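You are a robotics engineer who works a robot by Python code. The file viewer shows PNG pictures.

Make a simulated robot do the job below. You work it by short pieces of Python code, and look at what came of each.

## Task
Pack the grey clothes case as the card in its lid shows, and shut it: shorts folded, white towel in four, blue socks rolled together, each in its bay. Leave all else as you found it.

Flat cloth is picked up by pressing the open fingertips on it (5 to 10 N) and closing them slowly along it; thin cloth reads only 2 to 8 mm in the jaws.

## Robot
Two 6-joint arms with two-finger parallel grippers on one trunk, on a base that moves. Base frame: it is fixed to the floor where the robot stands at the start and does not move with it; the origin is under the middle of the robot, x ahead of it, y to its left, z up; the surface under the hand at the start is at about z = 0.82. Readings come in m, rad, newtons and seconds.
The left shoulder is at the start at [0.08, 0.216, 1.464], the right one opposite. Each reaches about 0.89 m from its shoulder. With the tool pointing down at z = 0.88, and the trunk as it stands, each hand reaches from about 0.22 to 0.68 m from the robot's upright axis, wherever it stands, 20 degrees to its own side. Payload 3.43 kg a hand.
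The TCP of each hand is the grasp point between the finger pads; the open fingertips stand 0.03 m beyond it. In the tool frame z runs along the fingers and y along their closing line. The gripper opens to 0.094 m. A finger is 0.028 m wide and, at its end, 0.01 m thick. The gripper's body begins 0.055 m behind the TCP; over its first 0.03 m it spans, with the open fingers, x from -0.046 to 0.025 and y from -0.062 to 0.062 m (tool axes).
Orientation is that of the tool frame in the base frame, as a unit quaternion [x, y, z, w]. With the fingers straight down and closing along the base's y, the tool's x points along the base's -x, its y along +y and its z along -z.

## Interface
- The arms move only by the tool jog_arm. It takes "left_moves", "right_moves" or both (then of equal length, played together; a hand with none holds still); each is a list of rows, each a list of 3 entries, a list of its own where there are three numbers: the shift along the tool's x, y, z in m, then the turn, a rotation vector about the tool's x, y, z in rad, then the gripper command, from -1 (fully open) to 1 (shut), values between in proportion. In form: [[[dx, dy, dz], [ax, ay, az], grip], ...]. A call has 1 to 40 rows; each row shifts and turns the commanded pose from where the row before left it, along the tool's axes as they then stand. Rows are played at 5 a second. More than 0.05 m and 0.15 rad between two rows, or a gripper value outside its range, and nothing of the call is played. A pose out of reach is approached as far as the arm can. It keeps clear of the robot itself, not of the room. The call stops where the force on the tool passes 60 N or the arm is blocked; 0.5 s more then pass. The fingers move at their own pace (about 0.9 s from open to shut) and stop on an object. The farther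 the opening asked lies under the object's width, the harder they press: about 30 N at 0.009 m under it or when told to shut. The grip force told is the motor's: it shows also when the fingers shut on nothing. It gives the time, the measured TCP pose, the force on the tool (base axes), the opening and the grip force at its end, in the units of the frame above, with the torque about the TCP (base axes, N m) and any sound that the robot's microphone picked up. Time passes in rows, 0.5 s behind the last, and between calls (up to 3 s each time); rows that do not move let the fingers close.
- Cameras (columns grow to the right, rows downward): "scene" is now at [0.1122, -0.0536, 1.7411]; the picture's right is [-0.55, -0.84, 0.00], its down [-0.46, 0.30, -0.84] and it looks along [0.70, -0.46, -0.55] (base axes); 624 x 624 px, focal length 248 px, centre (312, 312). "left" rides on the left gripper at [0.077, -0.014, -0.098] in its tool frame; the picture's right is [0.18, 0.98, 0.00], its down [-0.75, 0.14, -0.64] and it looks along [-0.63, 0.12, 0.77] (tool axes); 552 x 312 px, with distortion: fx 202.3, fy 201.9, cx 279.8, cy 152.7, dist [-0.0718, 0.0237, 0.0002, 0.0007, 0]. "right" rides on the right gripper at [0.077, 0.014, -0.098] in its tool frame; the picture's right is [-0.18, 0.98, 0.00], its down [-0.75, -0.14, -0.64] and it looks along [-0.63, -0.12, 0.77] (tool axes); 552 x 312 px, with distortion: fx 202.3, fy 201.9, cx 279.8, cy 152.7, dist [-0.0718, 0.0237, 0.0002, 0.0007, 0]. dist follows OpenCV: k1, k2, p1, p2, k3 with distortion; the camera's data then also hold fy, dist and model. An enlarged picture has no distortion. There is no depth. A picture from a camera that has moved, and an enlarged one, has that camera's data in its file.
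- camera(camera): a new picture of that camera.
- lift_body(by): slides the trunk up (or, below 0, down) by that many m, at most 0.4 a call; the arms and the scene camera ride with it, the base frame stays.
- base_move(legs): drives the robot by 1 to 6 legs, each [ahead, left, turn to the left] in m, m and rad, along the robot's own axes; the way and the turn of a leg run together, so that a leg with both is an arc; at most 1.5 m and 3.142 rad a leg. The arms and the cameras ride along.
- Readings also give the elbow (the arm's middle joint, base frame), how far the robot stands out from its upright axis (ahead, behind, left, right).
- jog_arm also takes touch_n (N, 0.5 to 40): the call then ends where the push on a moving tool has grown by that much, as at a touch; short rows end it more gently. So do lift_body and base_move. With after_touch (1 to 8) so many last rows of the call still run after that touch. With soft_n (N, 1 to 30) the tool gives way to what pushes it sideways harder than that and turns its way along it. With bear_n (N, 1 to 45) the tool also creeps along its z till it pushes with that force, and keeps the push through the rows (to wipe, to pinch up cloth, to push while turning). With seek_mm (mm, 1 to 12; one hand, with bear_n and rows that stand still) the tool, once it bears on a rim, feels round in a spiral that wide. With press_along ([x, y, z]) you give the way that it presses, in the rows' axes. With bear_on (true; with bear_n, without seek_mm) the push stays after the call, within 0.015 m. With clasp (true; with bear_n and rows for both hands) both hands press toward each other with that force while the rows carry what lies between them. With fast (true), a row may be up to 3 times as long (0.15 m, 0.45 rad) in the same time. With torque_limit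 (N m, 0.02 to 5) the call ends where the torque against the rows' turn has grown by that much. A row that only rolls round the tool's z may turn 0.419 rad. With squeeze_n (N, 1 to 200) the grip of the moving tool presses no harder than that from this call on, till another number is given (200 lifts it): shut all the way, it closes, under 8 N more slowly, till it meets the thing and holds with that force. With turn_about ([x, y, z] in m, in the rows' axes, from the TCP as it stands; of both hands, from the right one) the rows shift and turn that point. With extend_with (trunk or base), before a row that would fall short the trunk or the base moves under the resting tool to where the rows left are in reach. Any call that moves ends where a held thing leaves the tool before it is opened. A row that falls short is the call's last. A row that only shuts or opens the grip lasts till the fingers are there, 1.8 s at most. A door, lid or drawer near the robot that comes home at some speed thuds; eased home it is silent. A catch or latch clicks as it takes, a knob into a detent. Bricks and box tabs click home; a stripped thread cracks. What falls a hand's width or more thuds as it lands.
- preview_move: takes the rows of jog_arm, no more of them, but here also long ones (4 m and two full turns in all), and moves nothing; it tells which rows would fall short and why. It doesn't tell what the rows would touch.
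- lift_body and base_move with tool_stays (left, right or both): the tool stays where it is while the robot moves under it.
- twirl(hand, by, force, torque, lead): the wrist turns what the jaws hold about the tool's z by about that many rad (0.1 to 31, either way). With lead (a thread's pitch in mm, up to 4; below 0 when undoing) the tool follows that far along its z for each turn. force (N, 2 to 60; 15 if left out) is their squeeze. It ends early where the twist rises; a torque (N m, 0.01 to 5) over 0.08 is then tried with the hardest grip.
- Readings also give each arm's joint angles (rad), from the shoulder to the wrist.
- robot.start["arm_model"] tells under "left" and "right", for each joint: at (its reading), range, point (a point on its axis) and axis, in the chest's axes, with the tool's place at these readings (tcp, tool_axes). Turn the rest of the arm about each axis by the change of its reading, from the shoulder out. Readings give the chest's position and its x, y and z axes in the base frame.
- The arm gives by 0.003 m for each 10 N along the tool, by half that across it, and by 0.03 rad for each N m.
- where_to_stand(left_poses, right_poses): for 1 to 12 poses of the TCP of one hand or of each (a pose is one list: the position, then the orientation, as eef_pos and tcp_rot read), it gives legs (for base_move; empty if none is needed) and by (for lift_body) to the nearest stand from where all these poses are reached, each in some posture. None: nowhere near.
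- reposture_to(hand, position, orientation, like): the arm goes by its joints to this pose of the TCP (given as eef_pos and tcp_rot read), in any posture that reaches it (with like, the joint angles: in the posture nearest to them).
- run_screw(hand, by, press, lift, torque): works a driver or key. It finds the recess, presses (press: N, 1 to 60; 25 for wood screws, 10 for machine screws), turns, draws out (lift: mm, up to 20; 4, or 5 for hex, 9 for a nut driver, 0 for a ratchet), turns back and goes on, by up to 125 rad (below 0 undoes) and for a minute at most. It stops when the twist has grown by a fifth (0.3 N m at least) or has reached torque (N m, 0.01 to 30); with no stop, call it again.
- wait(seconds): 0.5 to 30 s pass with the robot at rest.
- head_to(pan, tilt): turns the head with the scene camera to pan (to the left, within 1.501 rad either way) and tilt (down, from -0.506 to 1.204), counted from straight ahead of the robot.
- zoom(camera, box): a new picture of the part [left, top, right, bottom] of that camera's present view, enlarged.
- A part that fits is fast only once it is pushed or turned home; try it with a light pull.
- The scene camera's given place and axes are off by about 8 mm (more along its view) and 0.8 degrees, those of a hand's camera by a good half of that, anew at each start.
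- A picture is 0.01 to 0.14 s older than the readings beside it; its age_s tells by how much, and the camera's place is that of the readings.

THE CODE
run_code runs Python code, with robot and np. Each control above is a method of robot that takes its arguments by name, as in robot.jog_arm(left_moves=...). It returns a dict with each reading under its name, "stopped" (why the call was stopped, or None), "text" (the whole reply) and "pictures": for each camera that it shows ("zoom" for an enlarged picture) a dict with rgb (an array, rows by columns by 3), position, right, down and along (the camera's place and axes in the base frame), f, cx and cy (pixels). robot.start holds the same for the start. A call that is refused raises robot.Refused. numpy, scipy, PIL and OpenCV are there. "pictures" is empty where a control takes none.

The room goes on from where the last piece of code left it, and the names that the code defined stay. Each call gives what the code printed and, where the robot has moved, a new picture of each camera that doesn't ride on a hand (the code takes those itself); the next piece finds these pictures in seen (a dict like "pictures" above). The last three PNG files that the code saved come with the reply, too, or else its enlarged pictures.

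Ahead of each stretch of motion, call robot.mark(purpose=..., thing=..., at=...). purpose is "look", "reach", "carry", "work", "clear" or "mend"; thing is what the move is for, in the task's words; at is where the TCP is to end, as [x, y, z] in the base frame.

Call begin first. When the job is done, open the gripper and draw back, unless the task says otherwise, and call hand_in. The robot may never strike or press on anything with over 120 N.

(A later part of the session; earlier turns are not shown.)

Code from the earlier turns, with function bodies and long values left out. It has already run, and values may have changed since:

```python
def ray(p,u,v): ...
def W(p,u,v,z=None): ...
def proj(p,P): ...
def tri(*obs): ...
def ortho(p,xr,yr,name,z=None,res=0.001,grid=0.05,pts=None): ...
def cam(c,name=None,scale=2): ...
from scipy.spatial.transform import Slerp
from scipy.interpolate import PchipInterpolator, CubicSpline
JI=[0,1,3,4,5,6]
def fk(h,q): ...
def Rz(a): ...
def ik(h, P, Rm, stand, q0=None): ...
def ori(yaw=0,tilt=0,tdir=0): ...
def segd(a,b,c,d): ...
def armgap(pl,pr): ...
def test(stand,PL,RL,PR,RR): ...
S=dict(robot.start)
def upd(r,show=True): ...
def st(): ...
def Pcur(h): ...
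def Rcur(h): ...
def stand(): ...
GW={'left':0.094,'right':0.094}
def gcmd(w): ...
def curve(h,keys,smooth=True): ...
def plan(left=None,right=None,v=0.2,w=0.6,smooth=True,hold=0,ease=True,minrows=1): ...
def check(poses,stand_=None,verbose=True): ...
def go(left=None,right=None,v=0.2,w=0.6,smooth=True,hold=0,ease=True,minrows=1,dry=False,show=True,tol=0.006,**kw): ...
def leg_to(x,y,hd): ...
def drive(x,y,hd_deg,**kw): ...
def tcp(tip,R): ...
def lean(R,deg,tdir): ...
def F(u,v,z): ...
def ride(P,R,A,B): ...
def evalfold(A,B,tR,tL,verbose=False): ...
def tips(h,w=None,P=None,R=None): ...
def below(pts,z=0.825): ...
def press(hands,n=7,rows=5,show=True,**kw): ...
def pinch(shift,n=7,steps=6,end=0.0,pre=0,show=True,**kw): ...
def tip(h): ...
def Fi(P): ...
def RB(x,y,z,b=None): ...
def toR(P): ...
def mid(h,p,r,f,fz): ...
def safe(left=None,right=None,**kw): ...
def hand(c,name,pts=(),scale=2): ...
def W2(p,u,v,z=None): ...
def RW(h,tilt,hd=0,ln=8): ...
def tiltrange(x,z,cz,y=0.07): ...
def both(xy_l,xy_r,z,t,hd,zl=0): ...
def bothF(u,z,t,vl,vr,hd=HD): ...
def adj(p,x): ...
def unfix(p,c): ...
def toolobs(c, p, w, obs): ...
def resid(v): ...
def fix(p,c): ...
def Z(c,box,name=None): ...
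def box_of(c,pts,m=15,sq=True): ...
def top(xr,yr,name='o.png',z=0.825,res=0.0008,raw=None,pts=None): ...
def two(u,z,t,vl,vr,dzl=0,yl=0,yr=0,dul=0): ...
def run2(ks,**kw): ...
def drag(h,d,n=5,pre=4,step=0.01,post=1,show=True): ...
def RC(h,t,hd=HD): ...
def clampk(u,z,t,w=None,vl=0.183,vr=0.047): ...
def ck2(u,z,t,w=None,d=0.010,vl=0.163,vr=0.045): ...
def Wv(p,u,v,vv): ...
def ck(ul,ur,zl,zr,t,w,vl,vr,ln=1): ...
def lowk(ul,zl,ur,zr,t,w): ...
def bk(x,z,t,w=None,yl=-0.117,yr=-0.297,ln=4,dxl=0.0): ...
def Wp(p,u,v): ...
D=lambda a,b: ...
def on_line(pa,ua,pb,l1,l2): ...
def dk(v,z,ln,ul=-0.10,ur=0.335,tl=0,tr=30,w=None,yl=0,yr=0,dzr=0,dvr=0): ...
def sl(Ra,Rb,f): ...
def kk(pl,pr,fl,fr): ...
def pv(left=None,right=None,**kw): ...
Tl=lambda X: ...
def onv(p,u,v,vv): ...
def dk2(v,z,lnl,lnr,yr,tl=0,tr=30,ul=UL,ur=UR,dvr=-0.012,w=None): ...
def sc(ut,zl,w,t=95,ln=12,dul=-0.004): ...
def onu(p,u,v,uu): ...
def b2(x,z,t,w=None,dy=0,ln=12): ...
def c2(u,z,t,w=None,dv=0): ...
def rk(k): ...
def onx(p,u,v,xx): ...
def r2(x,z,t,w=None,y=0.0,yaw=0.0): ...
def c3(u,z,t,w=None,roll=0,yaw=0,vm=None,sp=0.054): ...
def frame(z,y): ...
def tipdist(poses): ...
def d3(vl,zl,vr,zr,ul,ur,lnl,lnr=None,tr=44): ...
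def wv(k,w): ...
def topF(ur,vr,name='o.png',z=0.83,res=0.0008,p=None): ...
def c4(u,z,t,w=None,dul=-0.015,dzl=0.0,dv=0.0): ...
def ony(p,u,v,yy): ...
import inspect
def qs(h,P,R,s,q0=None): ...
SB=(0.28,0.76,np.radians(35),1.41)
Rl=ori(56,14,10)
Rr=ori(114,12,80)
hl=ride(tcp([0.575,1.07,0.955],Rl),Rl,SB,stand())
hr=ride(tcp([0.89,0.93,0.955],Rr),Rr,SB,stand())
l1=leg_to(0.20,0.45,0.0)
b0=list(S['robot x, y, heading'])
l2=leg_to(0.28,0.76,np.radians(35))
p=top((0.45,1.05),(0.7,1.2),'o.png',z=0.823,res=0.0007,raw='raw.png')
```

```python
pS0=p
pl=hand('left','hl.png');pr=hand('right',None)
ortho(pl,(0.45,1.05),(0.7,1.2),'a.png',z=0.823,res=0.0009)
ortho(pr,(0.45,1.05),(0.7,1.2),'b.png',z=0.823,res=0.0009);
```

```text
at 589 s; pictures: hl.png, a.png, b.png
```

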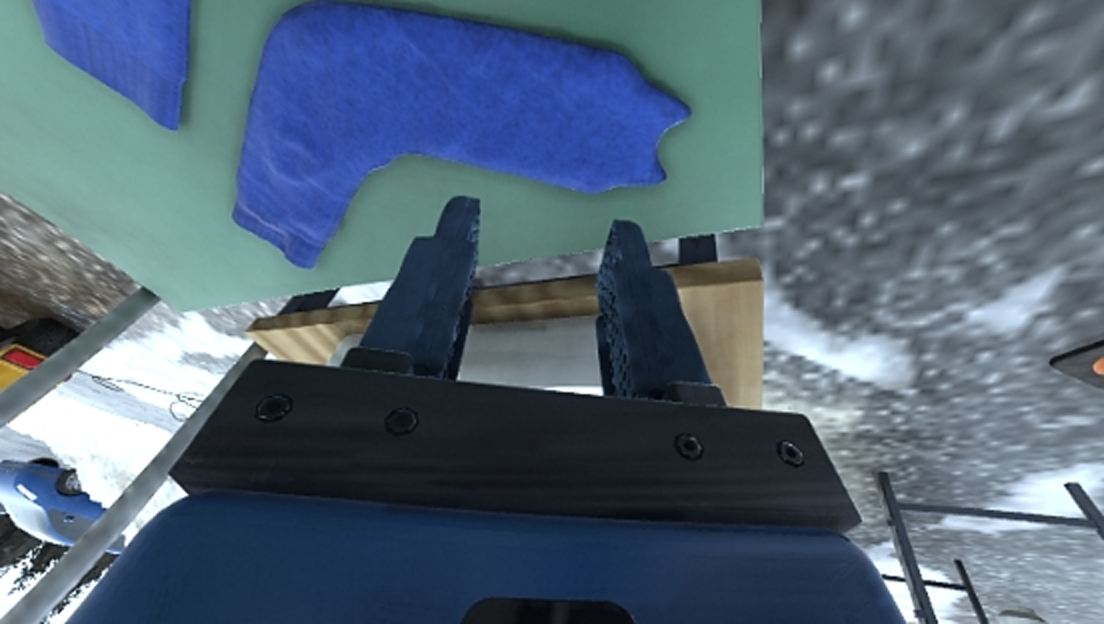

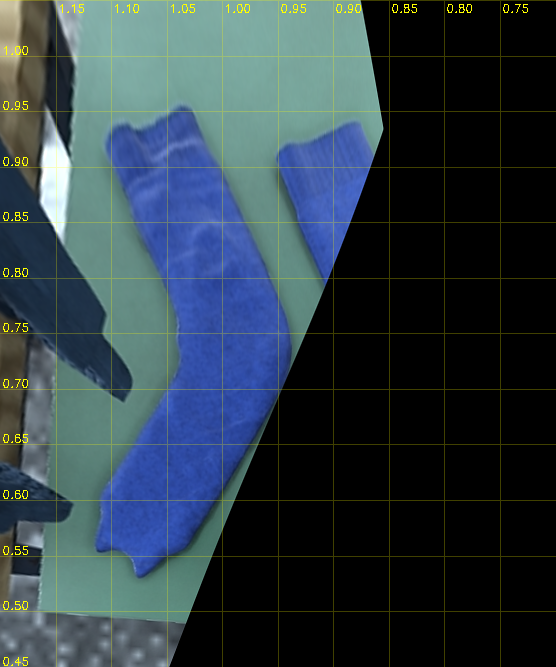

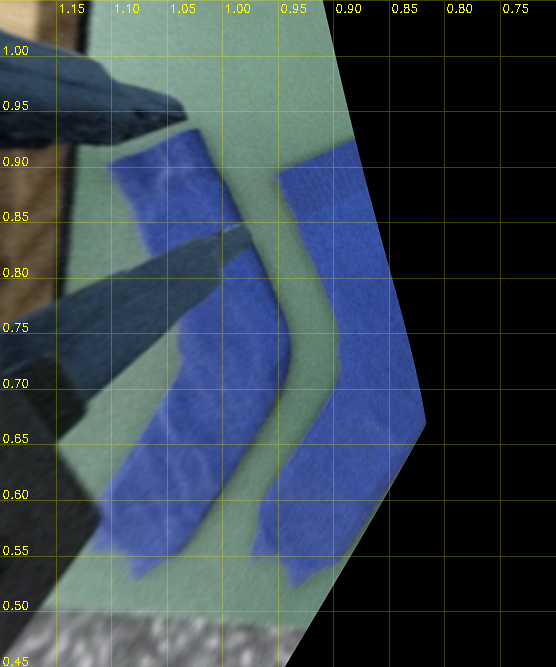

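```python
Rl=ori(56);Rr=ori(114,5,60)
pT=np.array([0.598,1.046,0.831]);pC=np.array([0.868,1.029,0.831])
robot.mark(purpose='reach',thing='blue sock',at=tcp(pT,Rl).tolist())
Rr=ori(114,6,114)
safe([(tcp(pT+[0,0,0.035],Rl),Rl,0.045),(tcp(pT,Rl),Rl,0.045)],[(tcp(pC+[0,-0.005,0.035],Rr),Rr,0.045),(tcp(pC,Rr),Rr,0.045)],v=0.16)
press(['left','right'],7,4)
print(tips('left'),tips('right'))
u=lambda d:np.array([np.cos(np.radians(d)),np.sin(np.radians(d)),0.])
pinch({'left':0.017*u(-34),'right':-0.017*u(24)},7,7)
pl=hand('left','hl.png');pr=hand('right','hr.png')
```

```text
t 590.5 stopped: None | base [0.2876, 0.7398, 0.616] chest z 1.4121
  left [0.598 1.046 0.861] z-axis [ 0. -0. -1.] F [-1.8, 1.9, 2.9] w 0.0448 gf 0.0 q [-0.39  0.07  1.66  0.   -1.73  0.75]
  right [0.869 1.025 0.86 ] z-axis [-0.04  0.09 -0.99] F [2.6, 1.9, 2.0] w 0.0454 gf 0.0 q [-0.16  0.68  0.72  0.1  -1.36 -1.24]
t 591.6 stopped: None | base [0.2876, 0.7398, 0.616] chest z 1.4121
  left [0.598 1.046 0.857] z-axis [ 0. -0. -1.] F [-1.5, -0.8, 3.9] w 0.0448 gf 0.1 q [-0.39  0.07  1.65  0.   -1.72  0.75]
  right [0.869 1.026 0.855] z-axis [-0.04  0.1  -0.99] F [3.7, 2.3, 0.8] w 0.0454 gf 0.1 q [-0.16  0.69  0.69  0.1  -1.34 -1.24]
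[array([0.617, 1.033, 0.827]), array([0.58 , 1.058, 0.827])] [array([0.889, 1.038, 0.825]), array([0.847, 1.019, 0.825])]
t 594.6 stopped: None | base [0.2877, 0.7398, 0.616] chest z 1.4121
  left [0.611 1.036 0.853] z-axis [ 0.01  0.   -1.  ] F [-4.8, 0.7, 6.2] w 0.0035 gf 29.9 q [-0.43  0.1   1.6  -0.   -1.69  0.79]
  right [0.855 1.02  0.853] z-axis [-0.04  0.1  -0.99] F [3.8, 2.5, 7.2] w 0.0042 gf 6.4 q [-0.17  0.62  0.8   0.1  -1.39 -1.22]
at 595 s; pictures: scene, hl.png, hr.png
```

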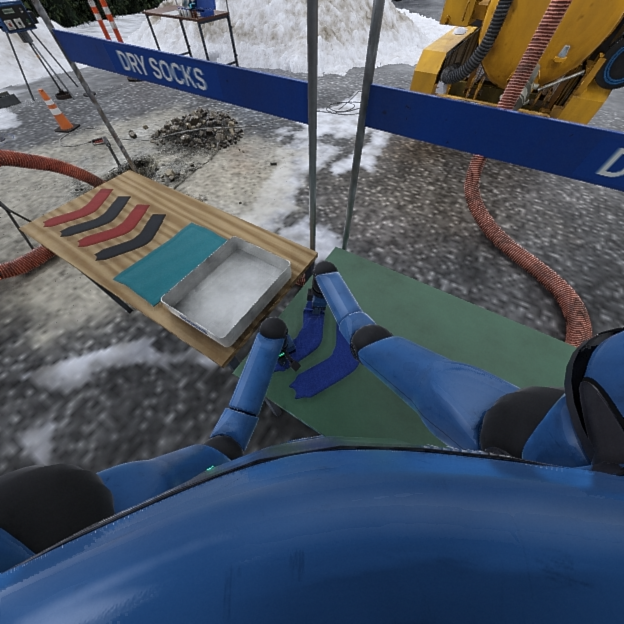

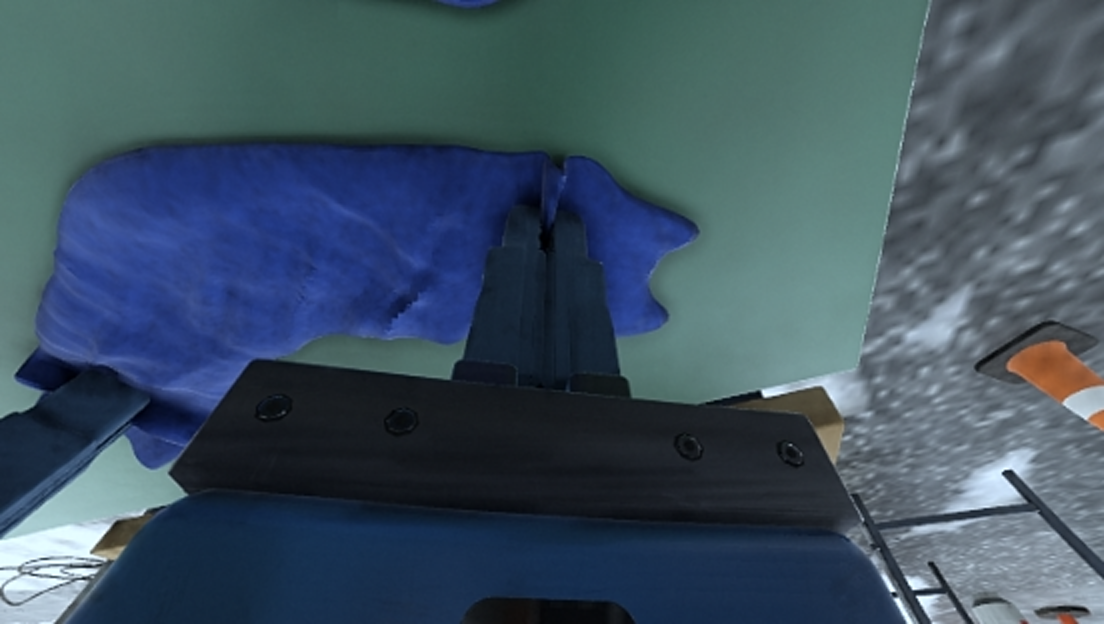

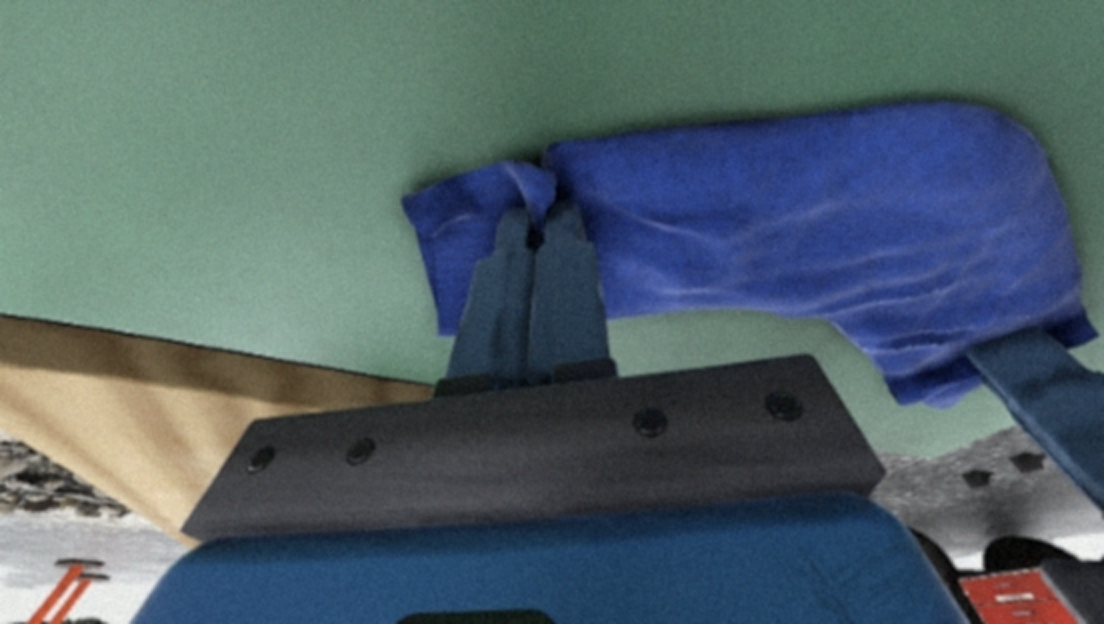

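```python
PL0=Pcur('left').copy();PR0=Pcur('right').copy()
dL=np.array([-0.0075,-0.1415,0]);dR=np.array([-0.009,-0.147,0])
robot.mark(purpose='carry',thing='blue sock',at=(PL0+dL+[0,0,0.008]).tolist())
safe([(PL0+[0,0,0.03],None,None),(PL0+[0,-0.03,0.085],None,None),(PL0+dL+[0,0.02,0.09],None,None)],[(PR0+[0,0,0.03],None,None),(PR0+[0,-0.03,0.085],None,None),(PR0+dR+[0,0.02,0.09],None,None)],v=0.1,hold=2)
pl=hand('left','hl.png');pr=hand('right','hr.png')
p=Z('scene',box_of('scene',[[0.5,0.75,0.82],[0.95,1.1,0.95],[0.5,1.1,0.9],[0.95,0.75,0.82]],3),'raw.png')
```

```text
t 597.6 stopped: None | base [0.2876, 0.7398, 0.616] chest z 1.4121
  left [0.605 0.915 0.941] z-axis [ 0.  0. -1.] F [-2.0, 0.7, 0.0] w 0.0032 gf 29.7 q [-0.74  0.1   1.87 -0.   -1.97  1.1 ]
  right [0.844 0.892 0.939] z-axis [-0.05  0.1  -0.99] F [2.4, 2.0, 0.9] w 0.0042 gf 6.1 q [ 0.01  0.31  1.58  0.11 -1.87 -1.35]
at 598 s; pictures: scene, hl.png, hr.png, raw.png
```

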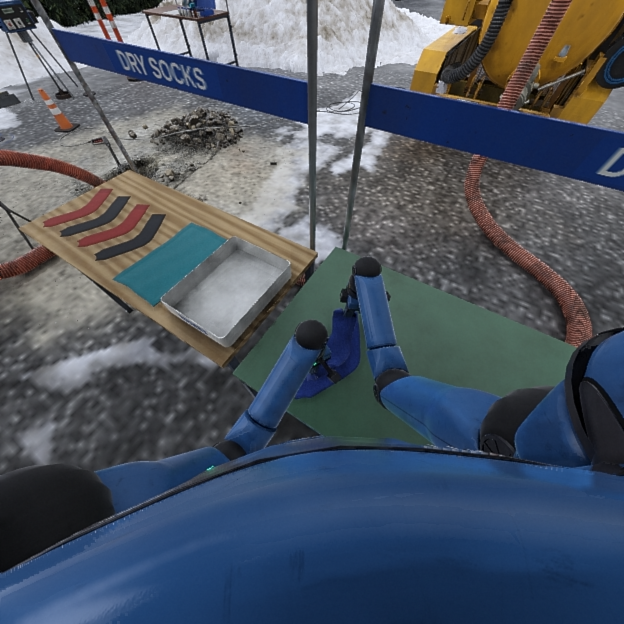

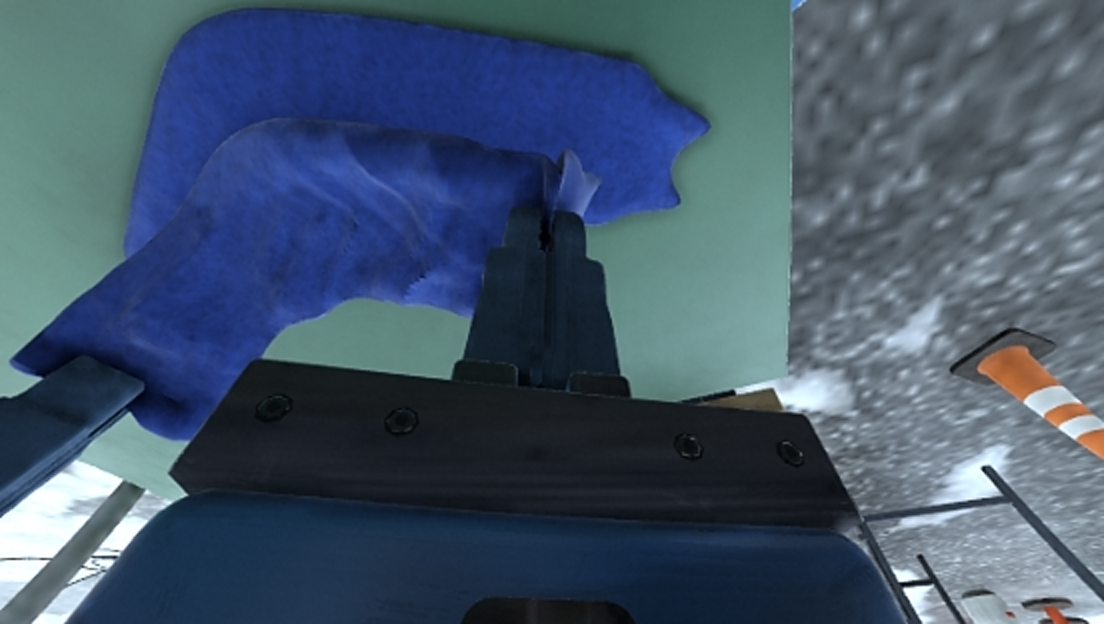

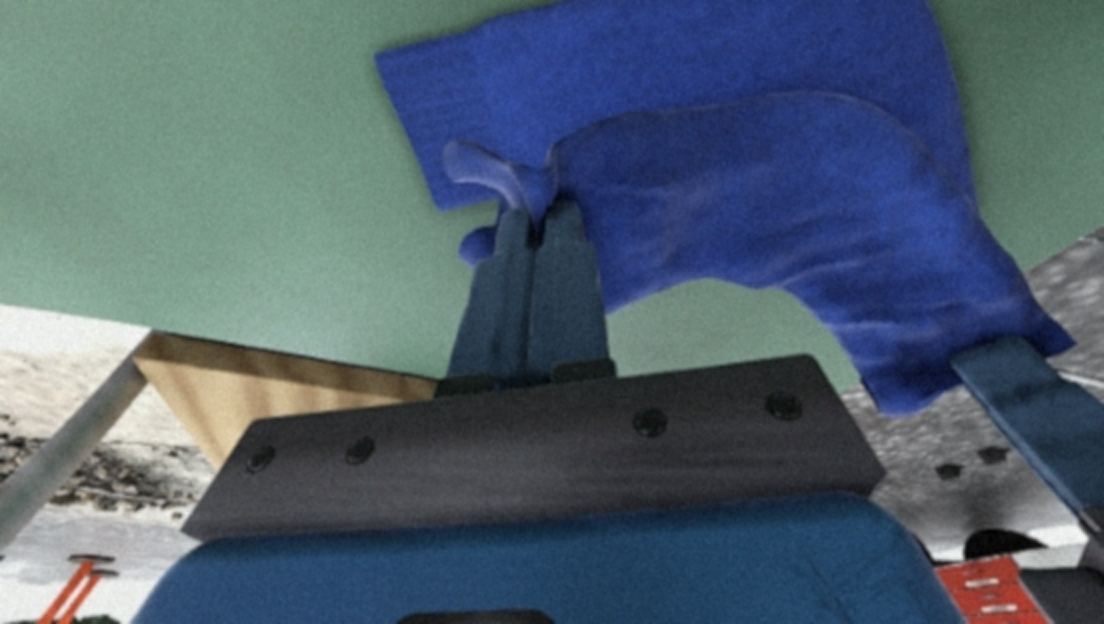

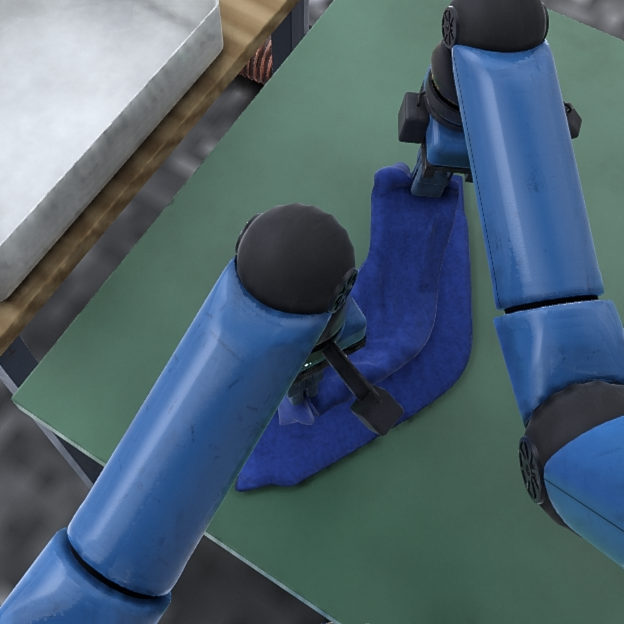

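```python
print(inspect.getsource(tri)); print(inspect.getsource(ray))
print('heel',tri([(pl,(250/2,122/2)),(pr,(850/2,97/2)),(p,(422,350))]))
a=Z('left',[240,50,330,120],'a.png');b=Z('right',[205,50,305,140],'b.png')
```

```text
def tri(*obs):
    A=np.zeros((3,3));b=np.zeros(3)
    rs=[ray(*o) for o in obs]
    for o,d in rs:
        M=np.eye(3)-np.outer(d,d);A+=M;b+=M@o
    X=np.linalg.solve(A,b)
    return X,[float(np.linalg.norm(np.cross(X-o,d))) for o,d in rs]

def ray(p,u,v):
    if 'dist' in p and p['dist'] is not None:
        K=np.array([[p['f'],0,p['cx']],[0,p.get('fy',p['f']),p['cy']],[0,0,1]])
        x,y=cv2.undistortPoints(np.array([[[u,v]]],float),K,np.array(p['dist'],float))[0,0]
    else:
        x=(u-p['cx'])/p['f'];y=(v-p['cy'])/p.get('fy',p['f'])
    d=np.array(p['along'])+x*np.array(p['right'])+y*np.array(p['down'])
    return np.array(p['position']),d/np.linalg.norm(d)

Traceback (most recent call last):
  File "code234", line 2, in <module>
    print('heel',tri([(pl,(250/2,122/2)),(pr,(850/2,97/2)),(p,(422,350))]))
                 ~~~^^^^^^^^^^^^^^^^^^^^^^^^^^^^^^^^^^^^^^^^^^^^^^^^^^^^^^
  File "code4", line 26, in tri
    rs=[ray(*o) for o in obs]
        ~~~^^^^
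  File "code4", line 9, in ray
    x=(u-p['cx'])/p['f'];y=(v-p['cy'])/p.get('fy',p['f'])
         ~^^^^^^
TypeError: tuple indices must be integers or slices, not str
at 598 s; pictures: none, as the robot has not moved
```

```python
print('heel',tri((pl,255/2,122/2),(pr,850/2,97/2),(p,422,350)))
print('toe prong',tri((pl,600/2,180/2),(p,308,424)))
a=Z('left',[240,50,330,120],'a.png');b=Z('right',[205,50,305,140],'b.png')
```

```text
heel (array([0.716, 0.836, 0.842]), [0.005157009415876458, 0.0028801459328861813, 0.006296076050431532])
toe prong (array([0.574, 0.889, 0.932]), [0.003559486669707308, 0.0035594866697071037])
at 598 s; pictures: a.png, b.png
```

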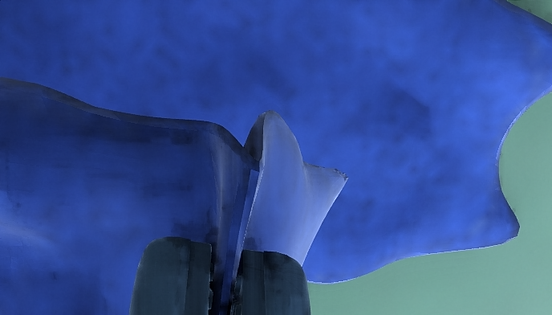

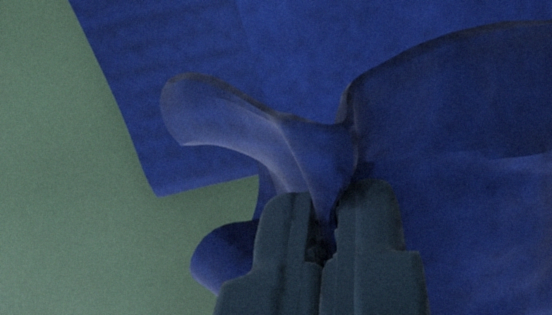

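```python
RL0=ori(56);RR0=ori(114,6,114)
TL=PL0+0.03*RL0[:,2]+dL;TR=PR0+0.03*RR0[:,2]+dR;TL[2]=TR[2]=0.82
def lay(dy,inn,z,t,w=None):
    a=lean(RL0,t,146);b=lean(RR0,t,24)
    return (tcp(TL+[0,dy,z]+inn*u(-34),a),a,w),(tcp(TR+[0,dy,z]-inn*u(24),b),b,w)
ks=[lay(-0.026,0,0.088,8),lay(-0.02,0,0.056,10),lay(-0.006,0.013,0.026,10),lay(0,0.0,0.012,8)]
go([k[0] for k in ks],[k[1] for k in ks],dry=True,v=0.06)
run2(ks,v=0.06,hold=1)
pl=hand('left','hl.png');pr=hand('right','hr.png')
p=top((0.45,1.05),(0.7,1.2),'o.png',z=0.825,res=0.0007)
```

```text
left rows 13 max err 0.011 at 5 min elbow z 1.06 max dq 0.05 end q [-0.83  0.15  1.55 -0.05 -1.83  1.18]
right rows 13 max err 0.000 at 0 min elbow z 1.06 max dq 0.06 end q [ 0.03  0.17  1.53  0.08 -1.54 -1.41]
min arm gap 0.11 at 10
left hand would fall short: row 3, 4 (row 3: joint 5 at its end (1 is at the shoulder); short by 0.006 m and 0.017 rad; another posture of the arm reaches the last pose; with extend_with the robot looks for a place from which the rows are in reach)
left rows 13 max err 0.011 at 5 min elbow z 1.06 max dq 0.05 end q [-0.83  0.15  1.55 -0.05 -1.83  1.18]
right rows 13 max err 0.000 at 0 min elbow z 1.06 max dq 0.06 end q [ 0.03  0.17  1.53  0.08 -1.54 -1.41]
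min arm gap 0.11 at 10
left hand would fall short: row 3, 4 (row 3: joint 5 at its end (1 is at the shoulder); short by 0.006 m and 0.017 rad; another posture of the arm reaches the last pose; with extend_with the robot looks for a place from which the rows are in reach)
Traceback (most recent call last):
  File "code236", line 8, in <module>
    run2(ks,v=0.06,hold=1)
    ~~~~^^^^^^^^^^^^^^^^^^
  File "code53", line 4, in run2
    def run2(ks,**kw): return safe([k[0] for k in ks],[k[1] for k in ks],**kw)
                              ~~~~^^^^^^^^^^^^^^^^^^^^^^^^^^^^^^^^^^^^^^^^^^^^
  File "code28", line 12, in safe
    check(poses);print(t);raise Exception('not played')
                          ^^^^^^^^^^^^^^^^^^^^^^^^^^^^^
Exception: not played
at 598 s; pictures: scene
```

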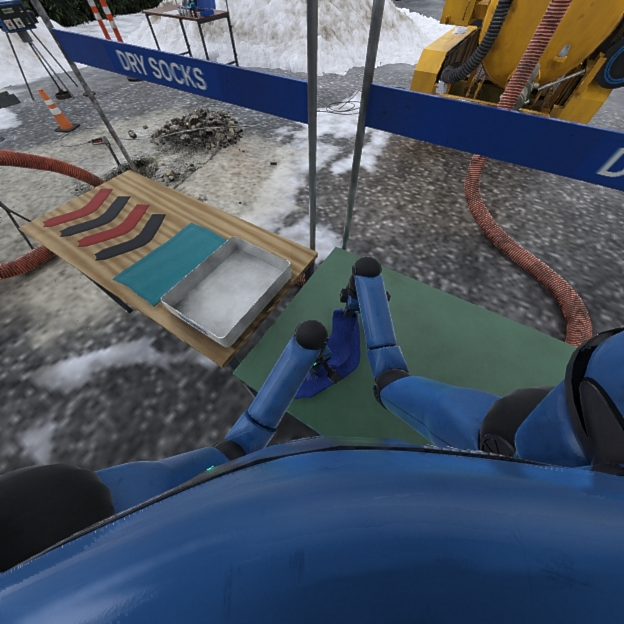

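```python
ks=[lay(-0.026,0,0.086,1),lay(-0.02,0,0.054,7),lay(-0.006,0.013,0.026,10),lay(0,0.0,0.012,8)]
run2(ks,v=0.06,hold=1)
pl=hand('left','hl.png');pr=hand('right','hr.png')
p=top((0.45,1.05),(0.7,1.2),'o.png',z=0.825,res=0.0007)
```

```text
t 601.0 stopped: None | base [0.2876, 0.7398, 0.616] chest z 1.4121
  left [0.607 0.891 0.861] z-axis [-0.12  0.08 -0.99] F [-0.1, -0.4, 2.4] w 0.0032 gf 29.8 q [-0.82  0.16  1.54 -0.05 -1.83  1.18]
  right [0.842 0.871 0.862] z-axis [ 0.09  0.15 -0.98] F [0.7, 1.1, 0.0] w 0.0042 gf 6.3 q [ 0.03  0.17  1.52  0.08 -1.53 -1.41]
at 601 s; pictures: scene, hl.png, hr.png, o.png
```

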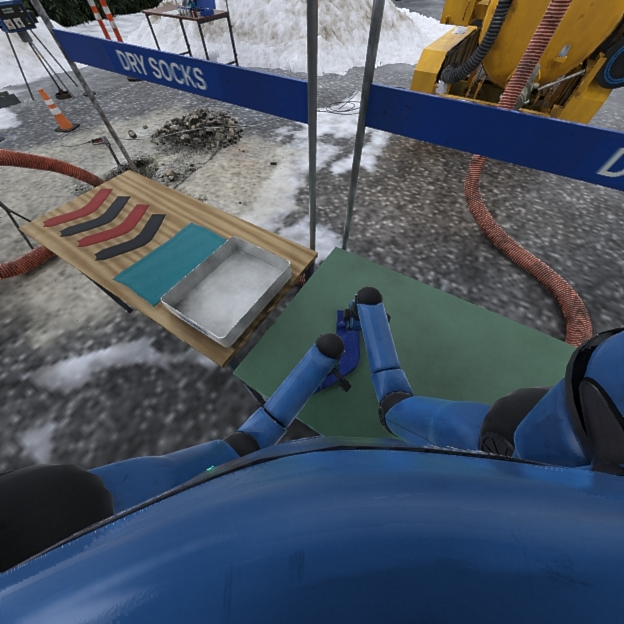

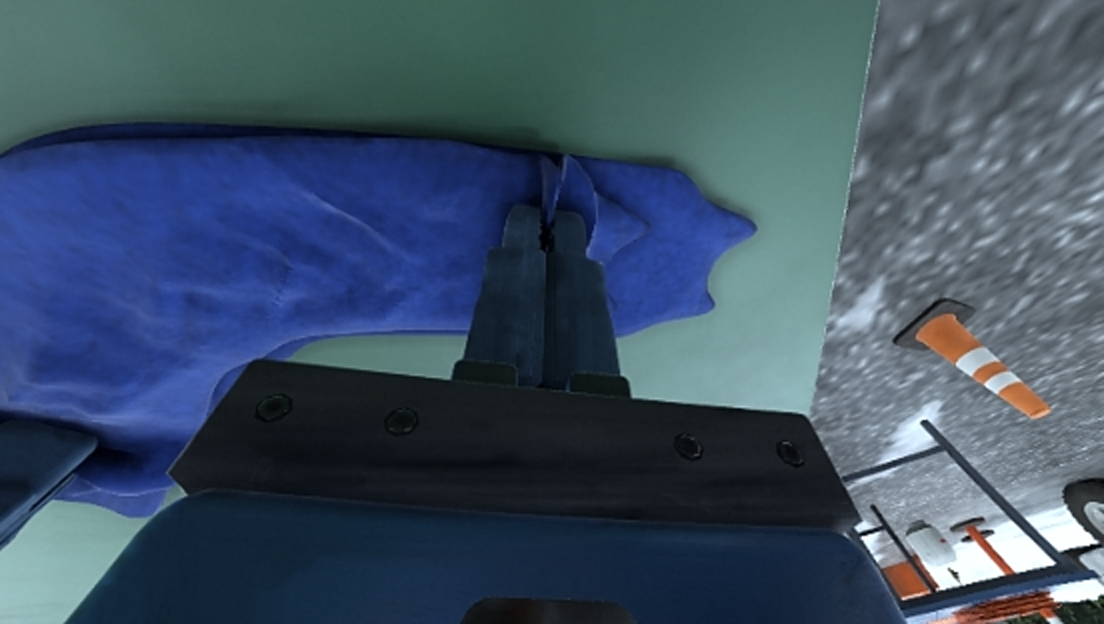

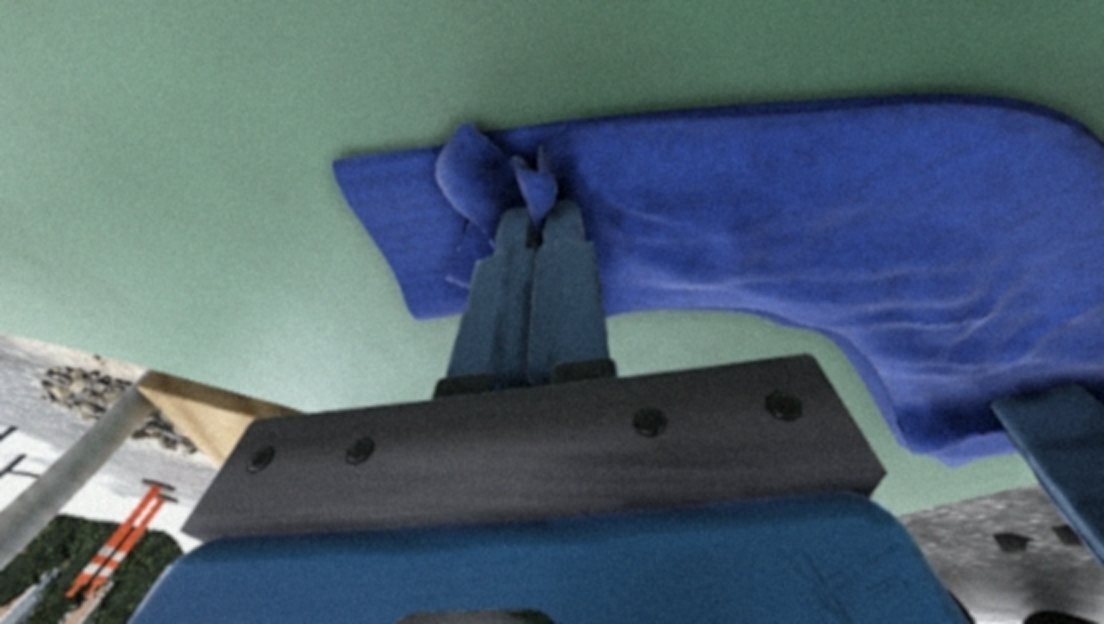

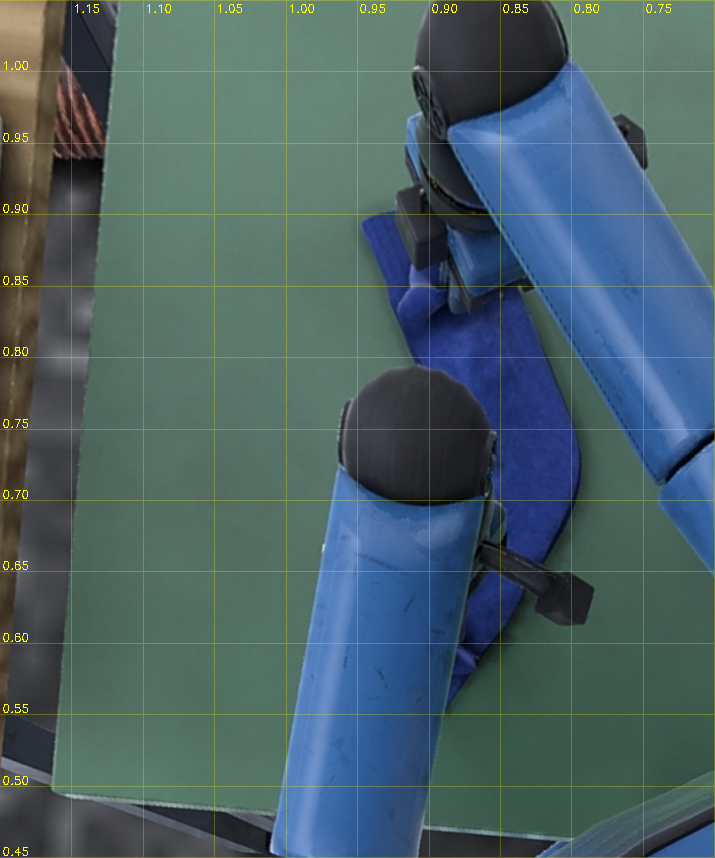

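```python
robot.mark(purpose='work',thing='blue sock',at=tcp(TL+[0,0,0.006]-0.018*u(-34),RL0).tolist())
run2([lay(0,0.0,0.0075,0)],v=0.04,minrows=2)
def spread(shift,w1,n=3,steps=6,pre=2):
    hands=list(shift);mv={}
    d=np.mean([Rcur(h).T@np.array([0,0,-1.]) for h in hands],0);d/=np.linalg.norm(d)
    for h in hands:
        ws=np.linspace(0.004,w1,steps+1)[1:];s=(Rcur(h).T@np.array(shift[h],float)/steps).tolist();z=[0,0,0]
        mv[h+'_moves']=[[z,z,gcmd(GW[h])]]*pre+[[z if i==0 else s,z,gcmd(w)] for i,w in enumerate(ws)]+[[s,z,gcmd(w1)]]+[[z,z,gcmd(w1)]]
        GW[h]=w1
    return upd(robot.jog_arm(**mv,bear_n=n,press_along=d.tolist()))
spread({'left':-0.022*u(-34),'right':0.022*u(24)},0.05)
pl=hand('left','hl.png');pr=hand('right','hr.png')
```

```text
t 601.9 stopped: None | base [0.2877, 0.7398, 0.616] chest z 1.4121
  left [0.604 0.894 0.858] z-axis [ 0.  0. -1.] F [-0.7, 0.4, 1.1] w 0.0032 gf 30.2 q [-0.8   0.07  1.65  0.   -1.72  1.16]
  right [0.846 0.873 0.858] z-axis [-0.04  0.09 -0.99] F [1.2, 2.2, 2.9] w 0.0042 gf 5.9 q [ 0.04  0.26  1.39  0.1  -1.64 -1.41]
t 604.6 stopped: None | base [0.2876, 0.7398, 0.616] chest z 1.4121
  left [0.585 0.906 0.856] z-axis [ 0.  0. -1.] F [1.2, -0.2, 3.3] w 0.0496 gf 0.0 q [-0.77  0.02  1.7   0.   -1.72  1.14]
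  right [0.865 0.881 0.856] z-axis [-0.04  0.1  -0.99] F [-1.1, 0.6, 3.0] w 0.0496 gf 0.0 q [ 0.05  0.33  1.29  0.11 -1.6  -1.42]
at 605 s; pictures: scene, hl.png, hr.png
```

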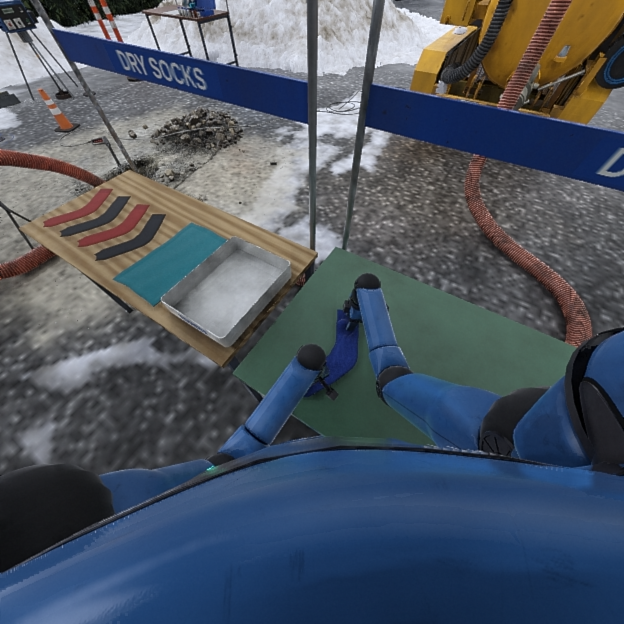

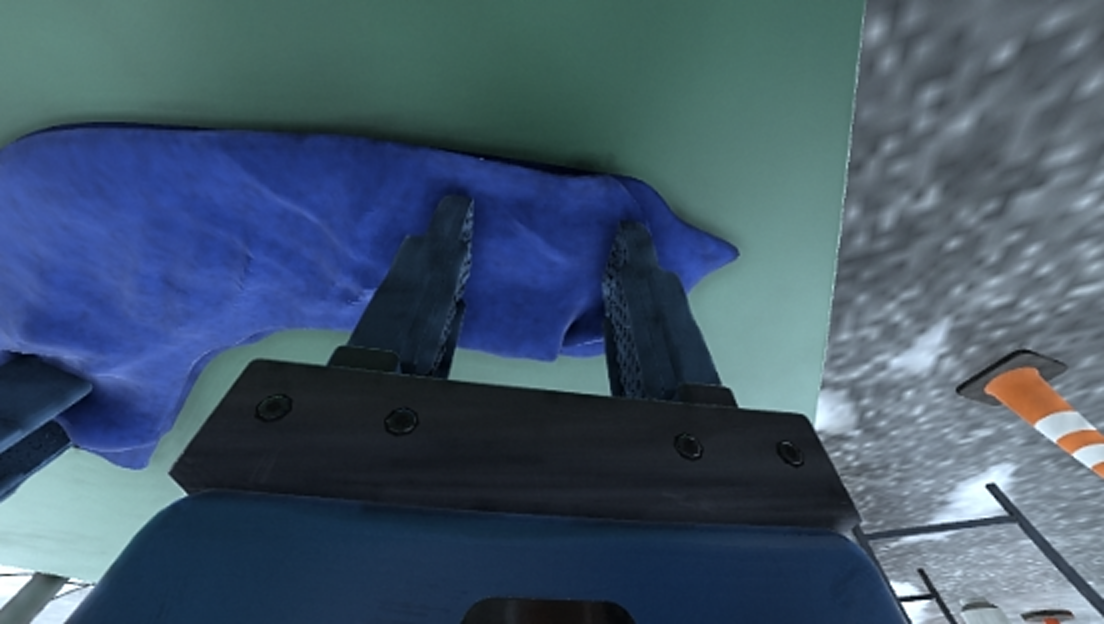

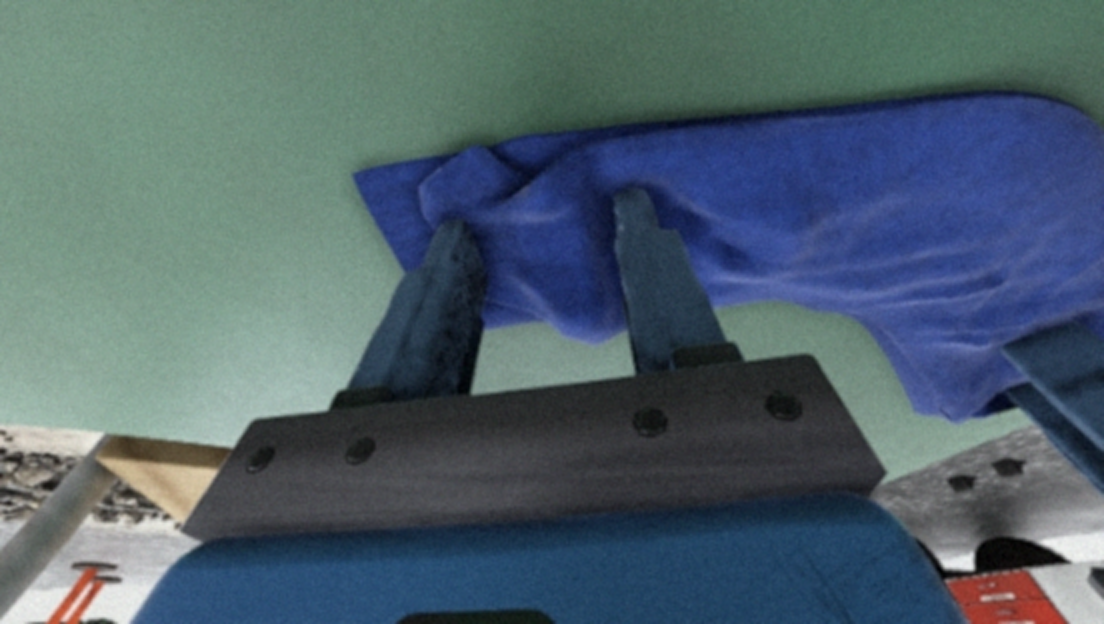

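```python
robot.mark(purpose='clear',thing='blue sock',at=(Pcur('left')+[0,0,0.05]).tolist())
safe([(Pcur('left')+[0.0,0,0.02],None,None),(Pcur('left')+[0.02,-0.0,0.05],None,None)],[(Pcur('right')+[0,0,0.02],None,None),(Pcur('right')+[0.0,0.01,0.06],None,None)],v=0.12)
pl=hand('left',None);pr=hand('right',None)
a=Z('left',[200,30,400,190],'a.png');b=Z('right',[170,30,370,190],'b.png')
p=top((0.45,1.05),(0.7,1.2),'o.png',z=0.825,res=0.0007)
```

```text
t 606.1 stopped: None | base [0.2877, 0.7398, 0.616] chest z 1.4121
  left [0.605 0.906 0.905] z-axis [ 0. -0. -1.] F [-2.4, 0.0, 1.4] w 0.0496 gf 0.1 q [-0.76  0.08  1.78  0.   -1.86  1.13]
  right [0.866 0.892 0.915] z-axis [-0.04  0.1  -0.99] F [1.9, 1.7, -1.5] w 0.0499 gf 0.0 q [ 0.04  0.35  1.44  0.11 -1.78 -1.38]
at 606 s; pictures: scene, a.png, b.png, o.png
```

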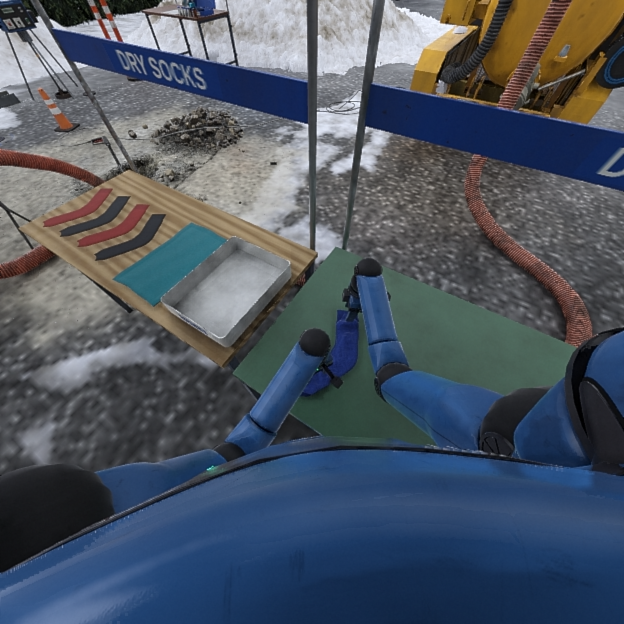

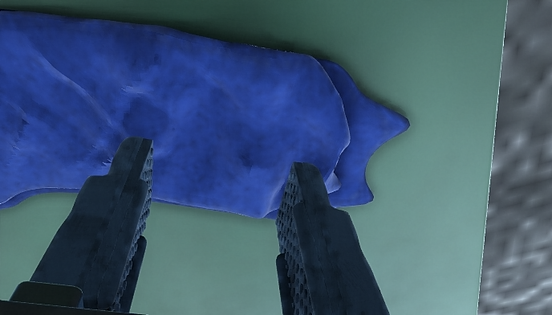

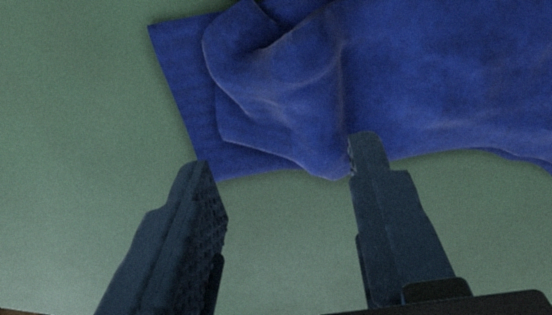

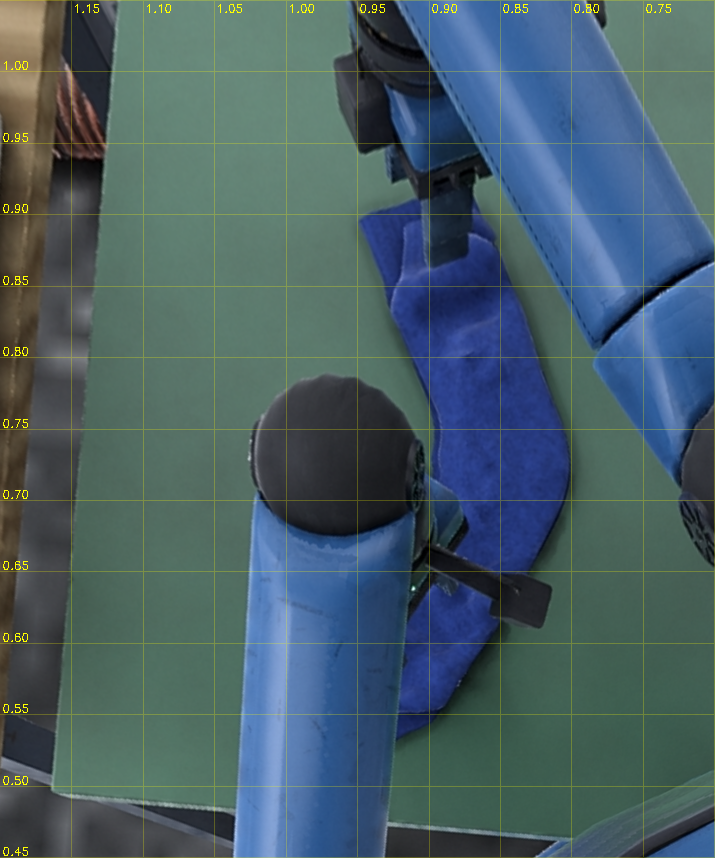

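```python
a=Z('left',[285,50,375,150],'a.png')
ortho(pl,(0.46,0.80),(0.76,1.02),'b.png',z=0.826,res=0.0005)
c=Z('scene',box_of('scene',[[0.78,0.82,0.82],[0.95,0.97,0.82],[0.78,0.97,0.82],[0.95,0.82,0.82]],2),'c.png')
```

```text
at 606 s; pictures: a.png, b.png, c.png
```

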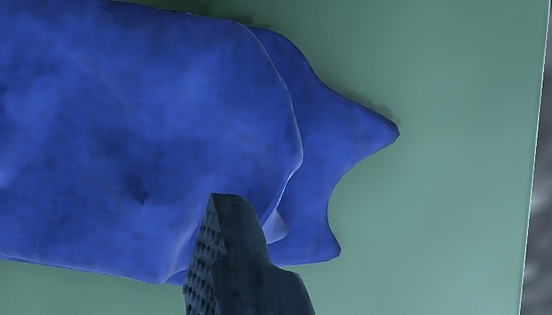

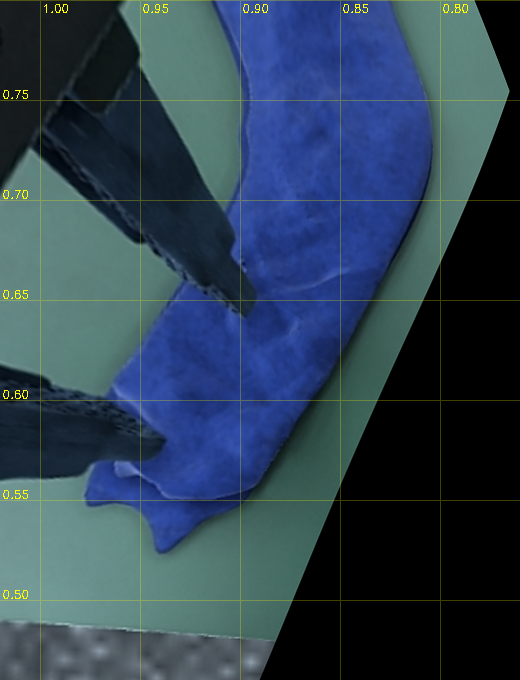

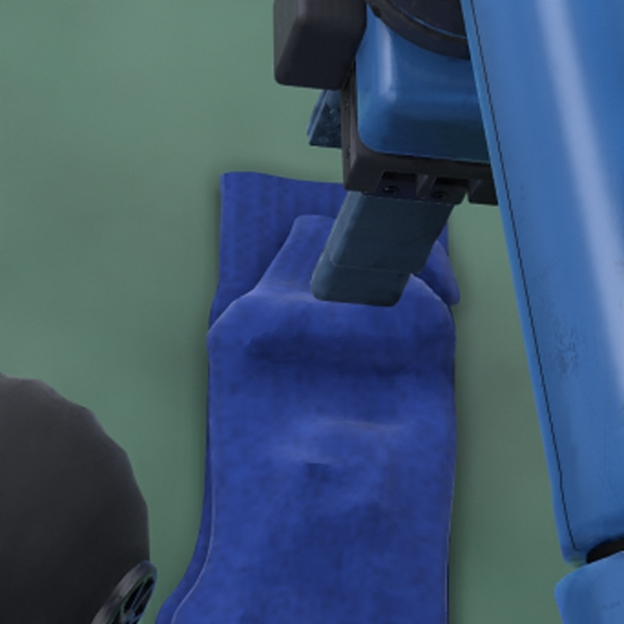

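```python
def fkw(h,q6,s=None):
    s=stand() if s is None else s
    q=np.zeros(7);q[JI]=q6;p,R,pts=fk(h,q);Rb=Rz(s[2]);c=np.array([s[0],s[1],s[3]])
    return Rb@p+c,Rb@R,(Rb@pts.T).T+c
def q6(h): return np.array(S[h+'_joint angles'])[JI]
P,R,pts=fkw('left',q6('left'));print(P,Pcur('left'));print(pts)
def dirs(v): return round(float(np.degrees(np.arctan2(v[1],v[0]))),1),round(float(np.degrees(np.arcsin(v[2]/np.linalg.norm(v)))),1)
for q0,q1 in [(-0.6,0.6),(-0.6,0.45),(-0.5,0.6),(-0.7,0.55)]:
    qa=[q0,q1,np.pi/2-q1,2.75,-0.38,2.9]
    P,R,pts=fkw('left',qa)
    print('A',q0,q1,'tcp',P,'z',dirs(R[:,2]),'x',dirs(R[:,0]),'forearm',dirs(pts[5]-pts[4]),'wrist',pts[5],'elbow',pts[3])
    RBh=np.stack([R[:,2],-R[:,1],R[:,0]],1);tB=P+R@np.array([0.004,0,0.047])
    print('  B',np.linalg.det(RBh).round(2),tB,*qs('right',tcp(tB,RBh),RBh,stand(),S['right_joint angles']))
Rp=ori(56);pP=np.array([0.579,0.8985,0.826])
print(qs('right',tcp(pP,Rp),Rp,stand(),S['right_joint angles']))
```

```text
[0.606 0.906 0.906] [0.605 0.906 0.905]
[[0.228 0.962 1.514]
 [0.228 0.962 1.412]
 [0.237 0.961 1.304]
 [0.295 0.952 1.054]
 [0.402 0.936 1.048]
 [0.606 0.906 1.111]
 [0.606 0.906 1.041]]
A -0.6 0.6 tcp [0.972 0.945 1.168] z (-7.7, 20.1) x (58.4, -47.9) forearm (0.9, 0.0) wrist [0.781 0.971 1.097] elbow [0.463 0.966 1.134]
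  B 1.0 [1.017 0.941 1.181] [ 0.21  0.66  1.72  0.4  -1.73 -2.52] 0.0 [0.71 0.71 1.15]
A -0.6 0.45 tcp [0.928 0.944 1.136] z (-7.7, 20.1) x (58.4, -47.9) forearm (0.9, 0.0) wrist [0.737 0.97  1.065] elbow [0.419 0.965 1.102]
  B 1.0 [0.973 0.941 1.149] [ 0.17  0.52  1.87  0.38 -1.73 -2.49] 0.0 [0.67 0.7  1.12]
A -0.5 0.6 tcp [0.97  1.019 1.168] z (-2.0, 20.1) x (64.1, -47.9) forearm (6.7, 0.0) wrist [0.777 1.026 1.097] elbow [0.462 0.989 1.134]
  B 1.0 [1.015 1.02  1.181] [ 0.1   0.76  1.53  0.39 -1.64 -2.55] 0.0 [0.72 0.75 1.17]
A -0.7 0.55 tcp [0.952 0.872 1.156] z (-13.5, 20.1) x (52.7, -47.9) forearm (-4.8, 0.0) wrist [0.765 0.917 1.086] elbow [0.448 0.943 1.123]
  B 1.0 [0.997 0.864 1.169] [ 0.32  0.53  1.93  0.42 -1.81 -2.49] 0.0 [0.68 0.67 1.12]
(array([-0.62, -0.14,  1.87,  0.  , -1.73,  0.25]), 0.0, array([0.47, 0.6 , 1.05]))
at 606 s; pictures: none, as the robot has not moved
```

```python
def jk(h,qks,n,w=None,T=None):
    "n keys along a joint path from the present joints through qks"
    Q=np.vstack([q6(h)]+[np.array(q,float) for q in qks]);T=np.linspace(0,1,len(Q)) if T is None else np.array(T)
    f=PchipInterpolator(T,Q);P0,R0,_=fkw(h,Q[0]);dP=Pcur(h)-P0;ks=[]
    for t in np.linspace(0,1,n+1)[1:]:
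        P,R,_=fkw(h,f(t));ks.append((P+dP,R,None if w is None else GW[h]+(w-GW[h])*t))
    return ks
def rs(h,keys,n,T=None):
    "n keys along a smooth path through keys"
    P,R,G=curve(h,keys);T=np.linspace(0,1,len(P)) if T is None else np.array(T);t=np.linspace(0,1,n+1)[1:]
    return list(zip(PchipInterpolator(T,P)(t),Slerp(T,R)(t).as_matrix(),np.interp(t,T,G)))
print(q6('left'))
kl=jk('left',[[-0.45,0.15,1.82,0.25,-1.7,1.4],[-0.12,0.25,1.55,1.2,-0.9,1.9]],16,0.07)
Rp=ori(56);pP=np.array([0.579,0.8985,0.826])
kr=rs('right',[(Pcur('right')+[-0.03,-0.03,0.01],sl(Rcur('right'),Rp,0.25),None),(tcp(pP+[0.03,-0.01,0.06],Rp),Rp,0.05),(tcp(pP+[0,0,0.025],Rp),Rp,0.05)],16,[0,0.3,0.82,1])
print(np.array([k[0] for k in kl])[::2])
go(kl,kr,v=0.28,w=0.7,dry=True)
```

```text
[-0.763  0.084  1.78   0.    -1.862  1.129]
[[0.613 0.919 0.912]
 [0.629 0.941 0.924]
 [0.648 0.959 0.935]
 [0.668 0.977 0.948]
 [0.691 0.996 0.965]
 [0.725 1.008 0.985]
 [0.764 1.027 1.016]
 [0.798 1.071 1.058]]
left rows 18 max err 0.000 at 17 min elbow z 1.05 max dq 0.08 end q [-0.12  0.25  1.55  1.2  -0.9   1.9 ]
right rows 18 max err 0.000 at 5 min elbow z 1.05 max dq 0.20 end q [-0.62 -0.13  1.94  0.   -1.81  0.25]
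min arm gap 0.13 at 7
every row is in reach
at 606 s; pictures: scene
```

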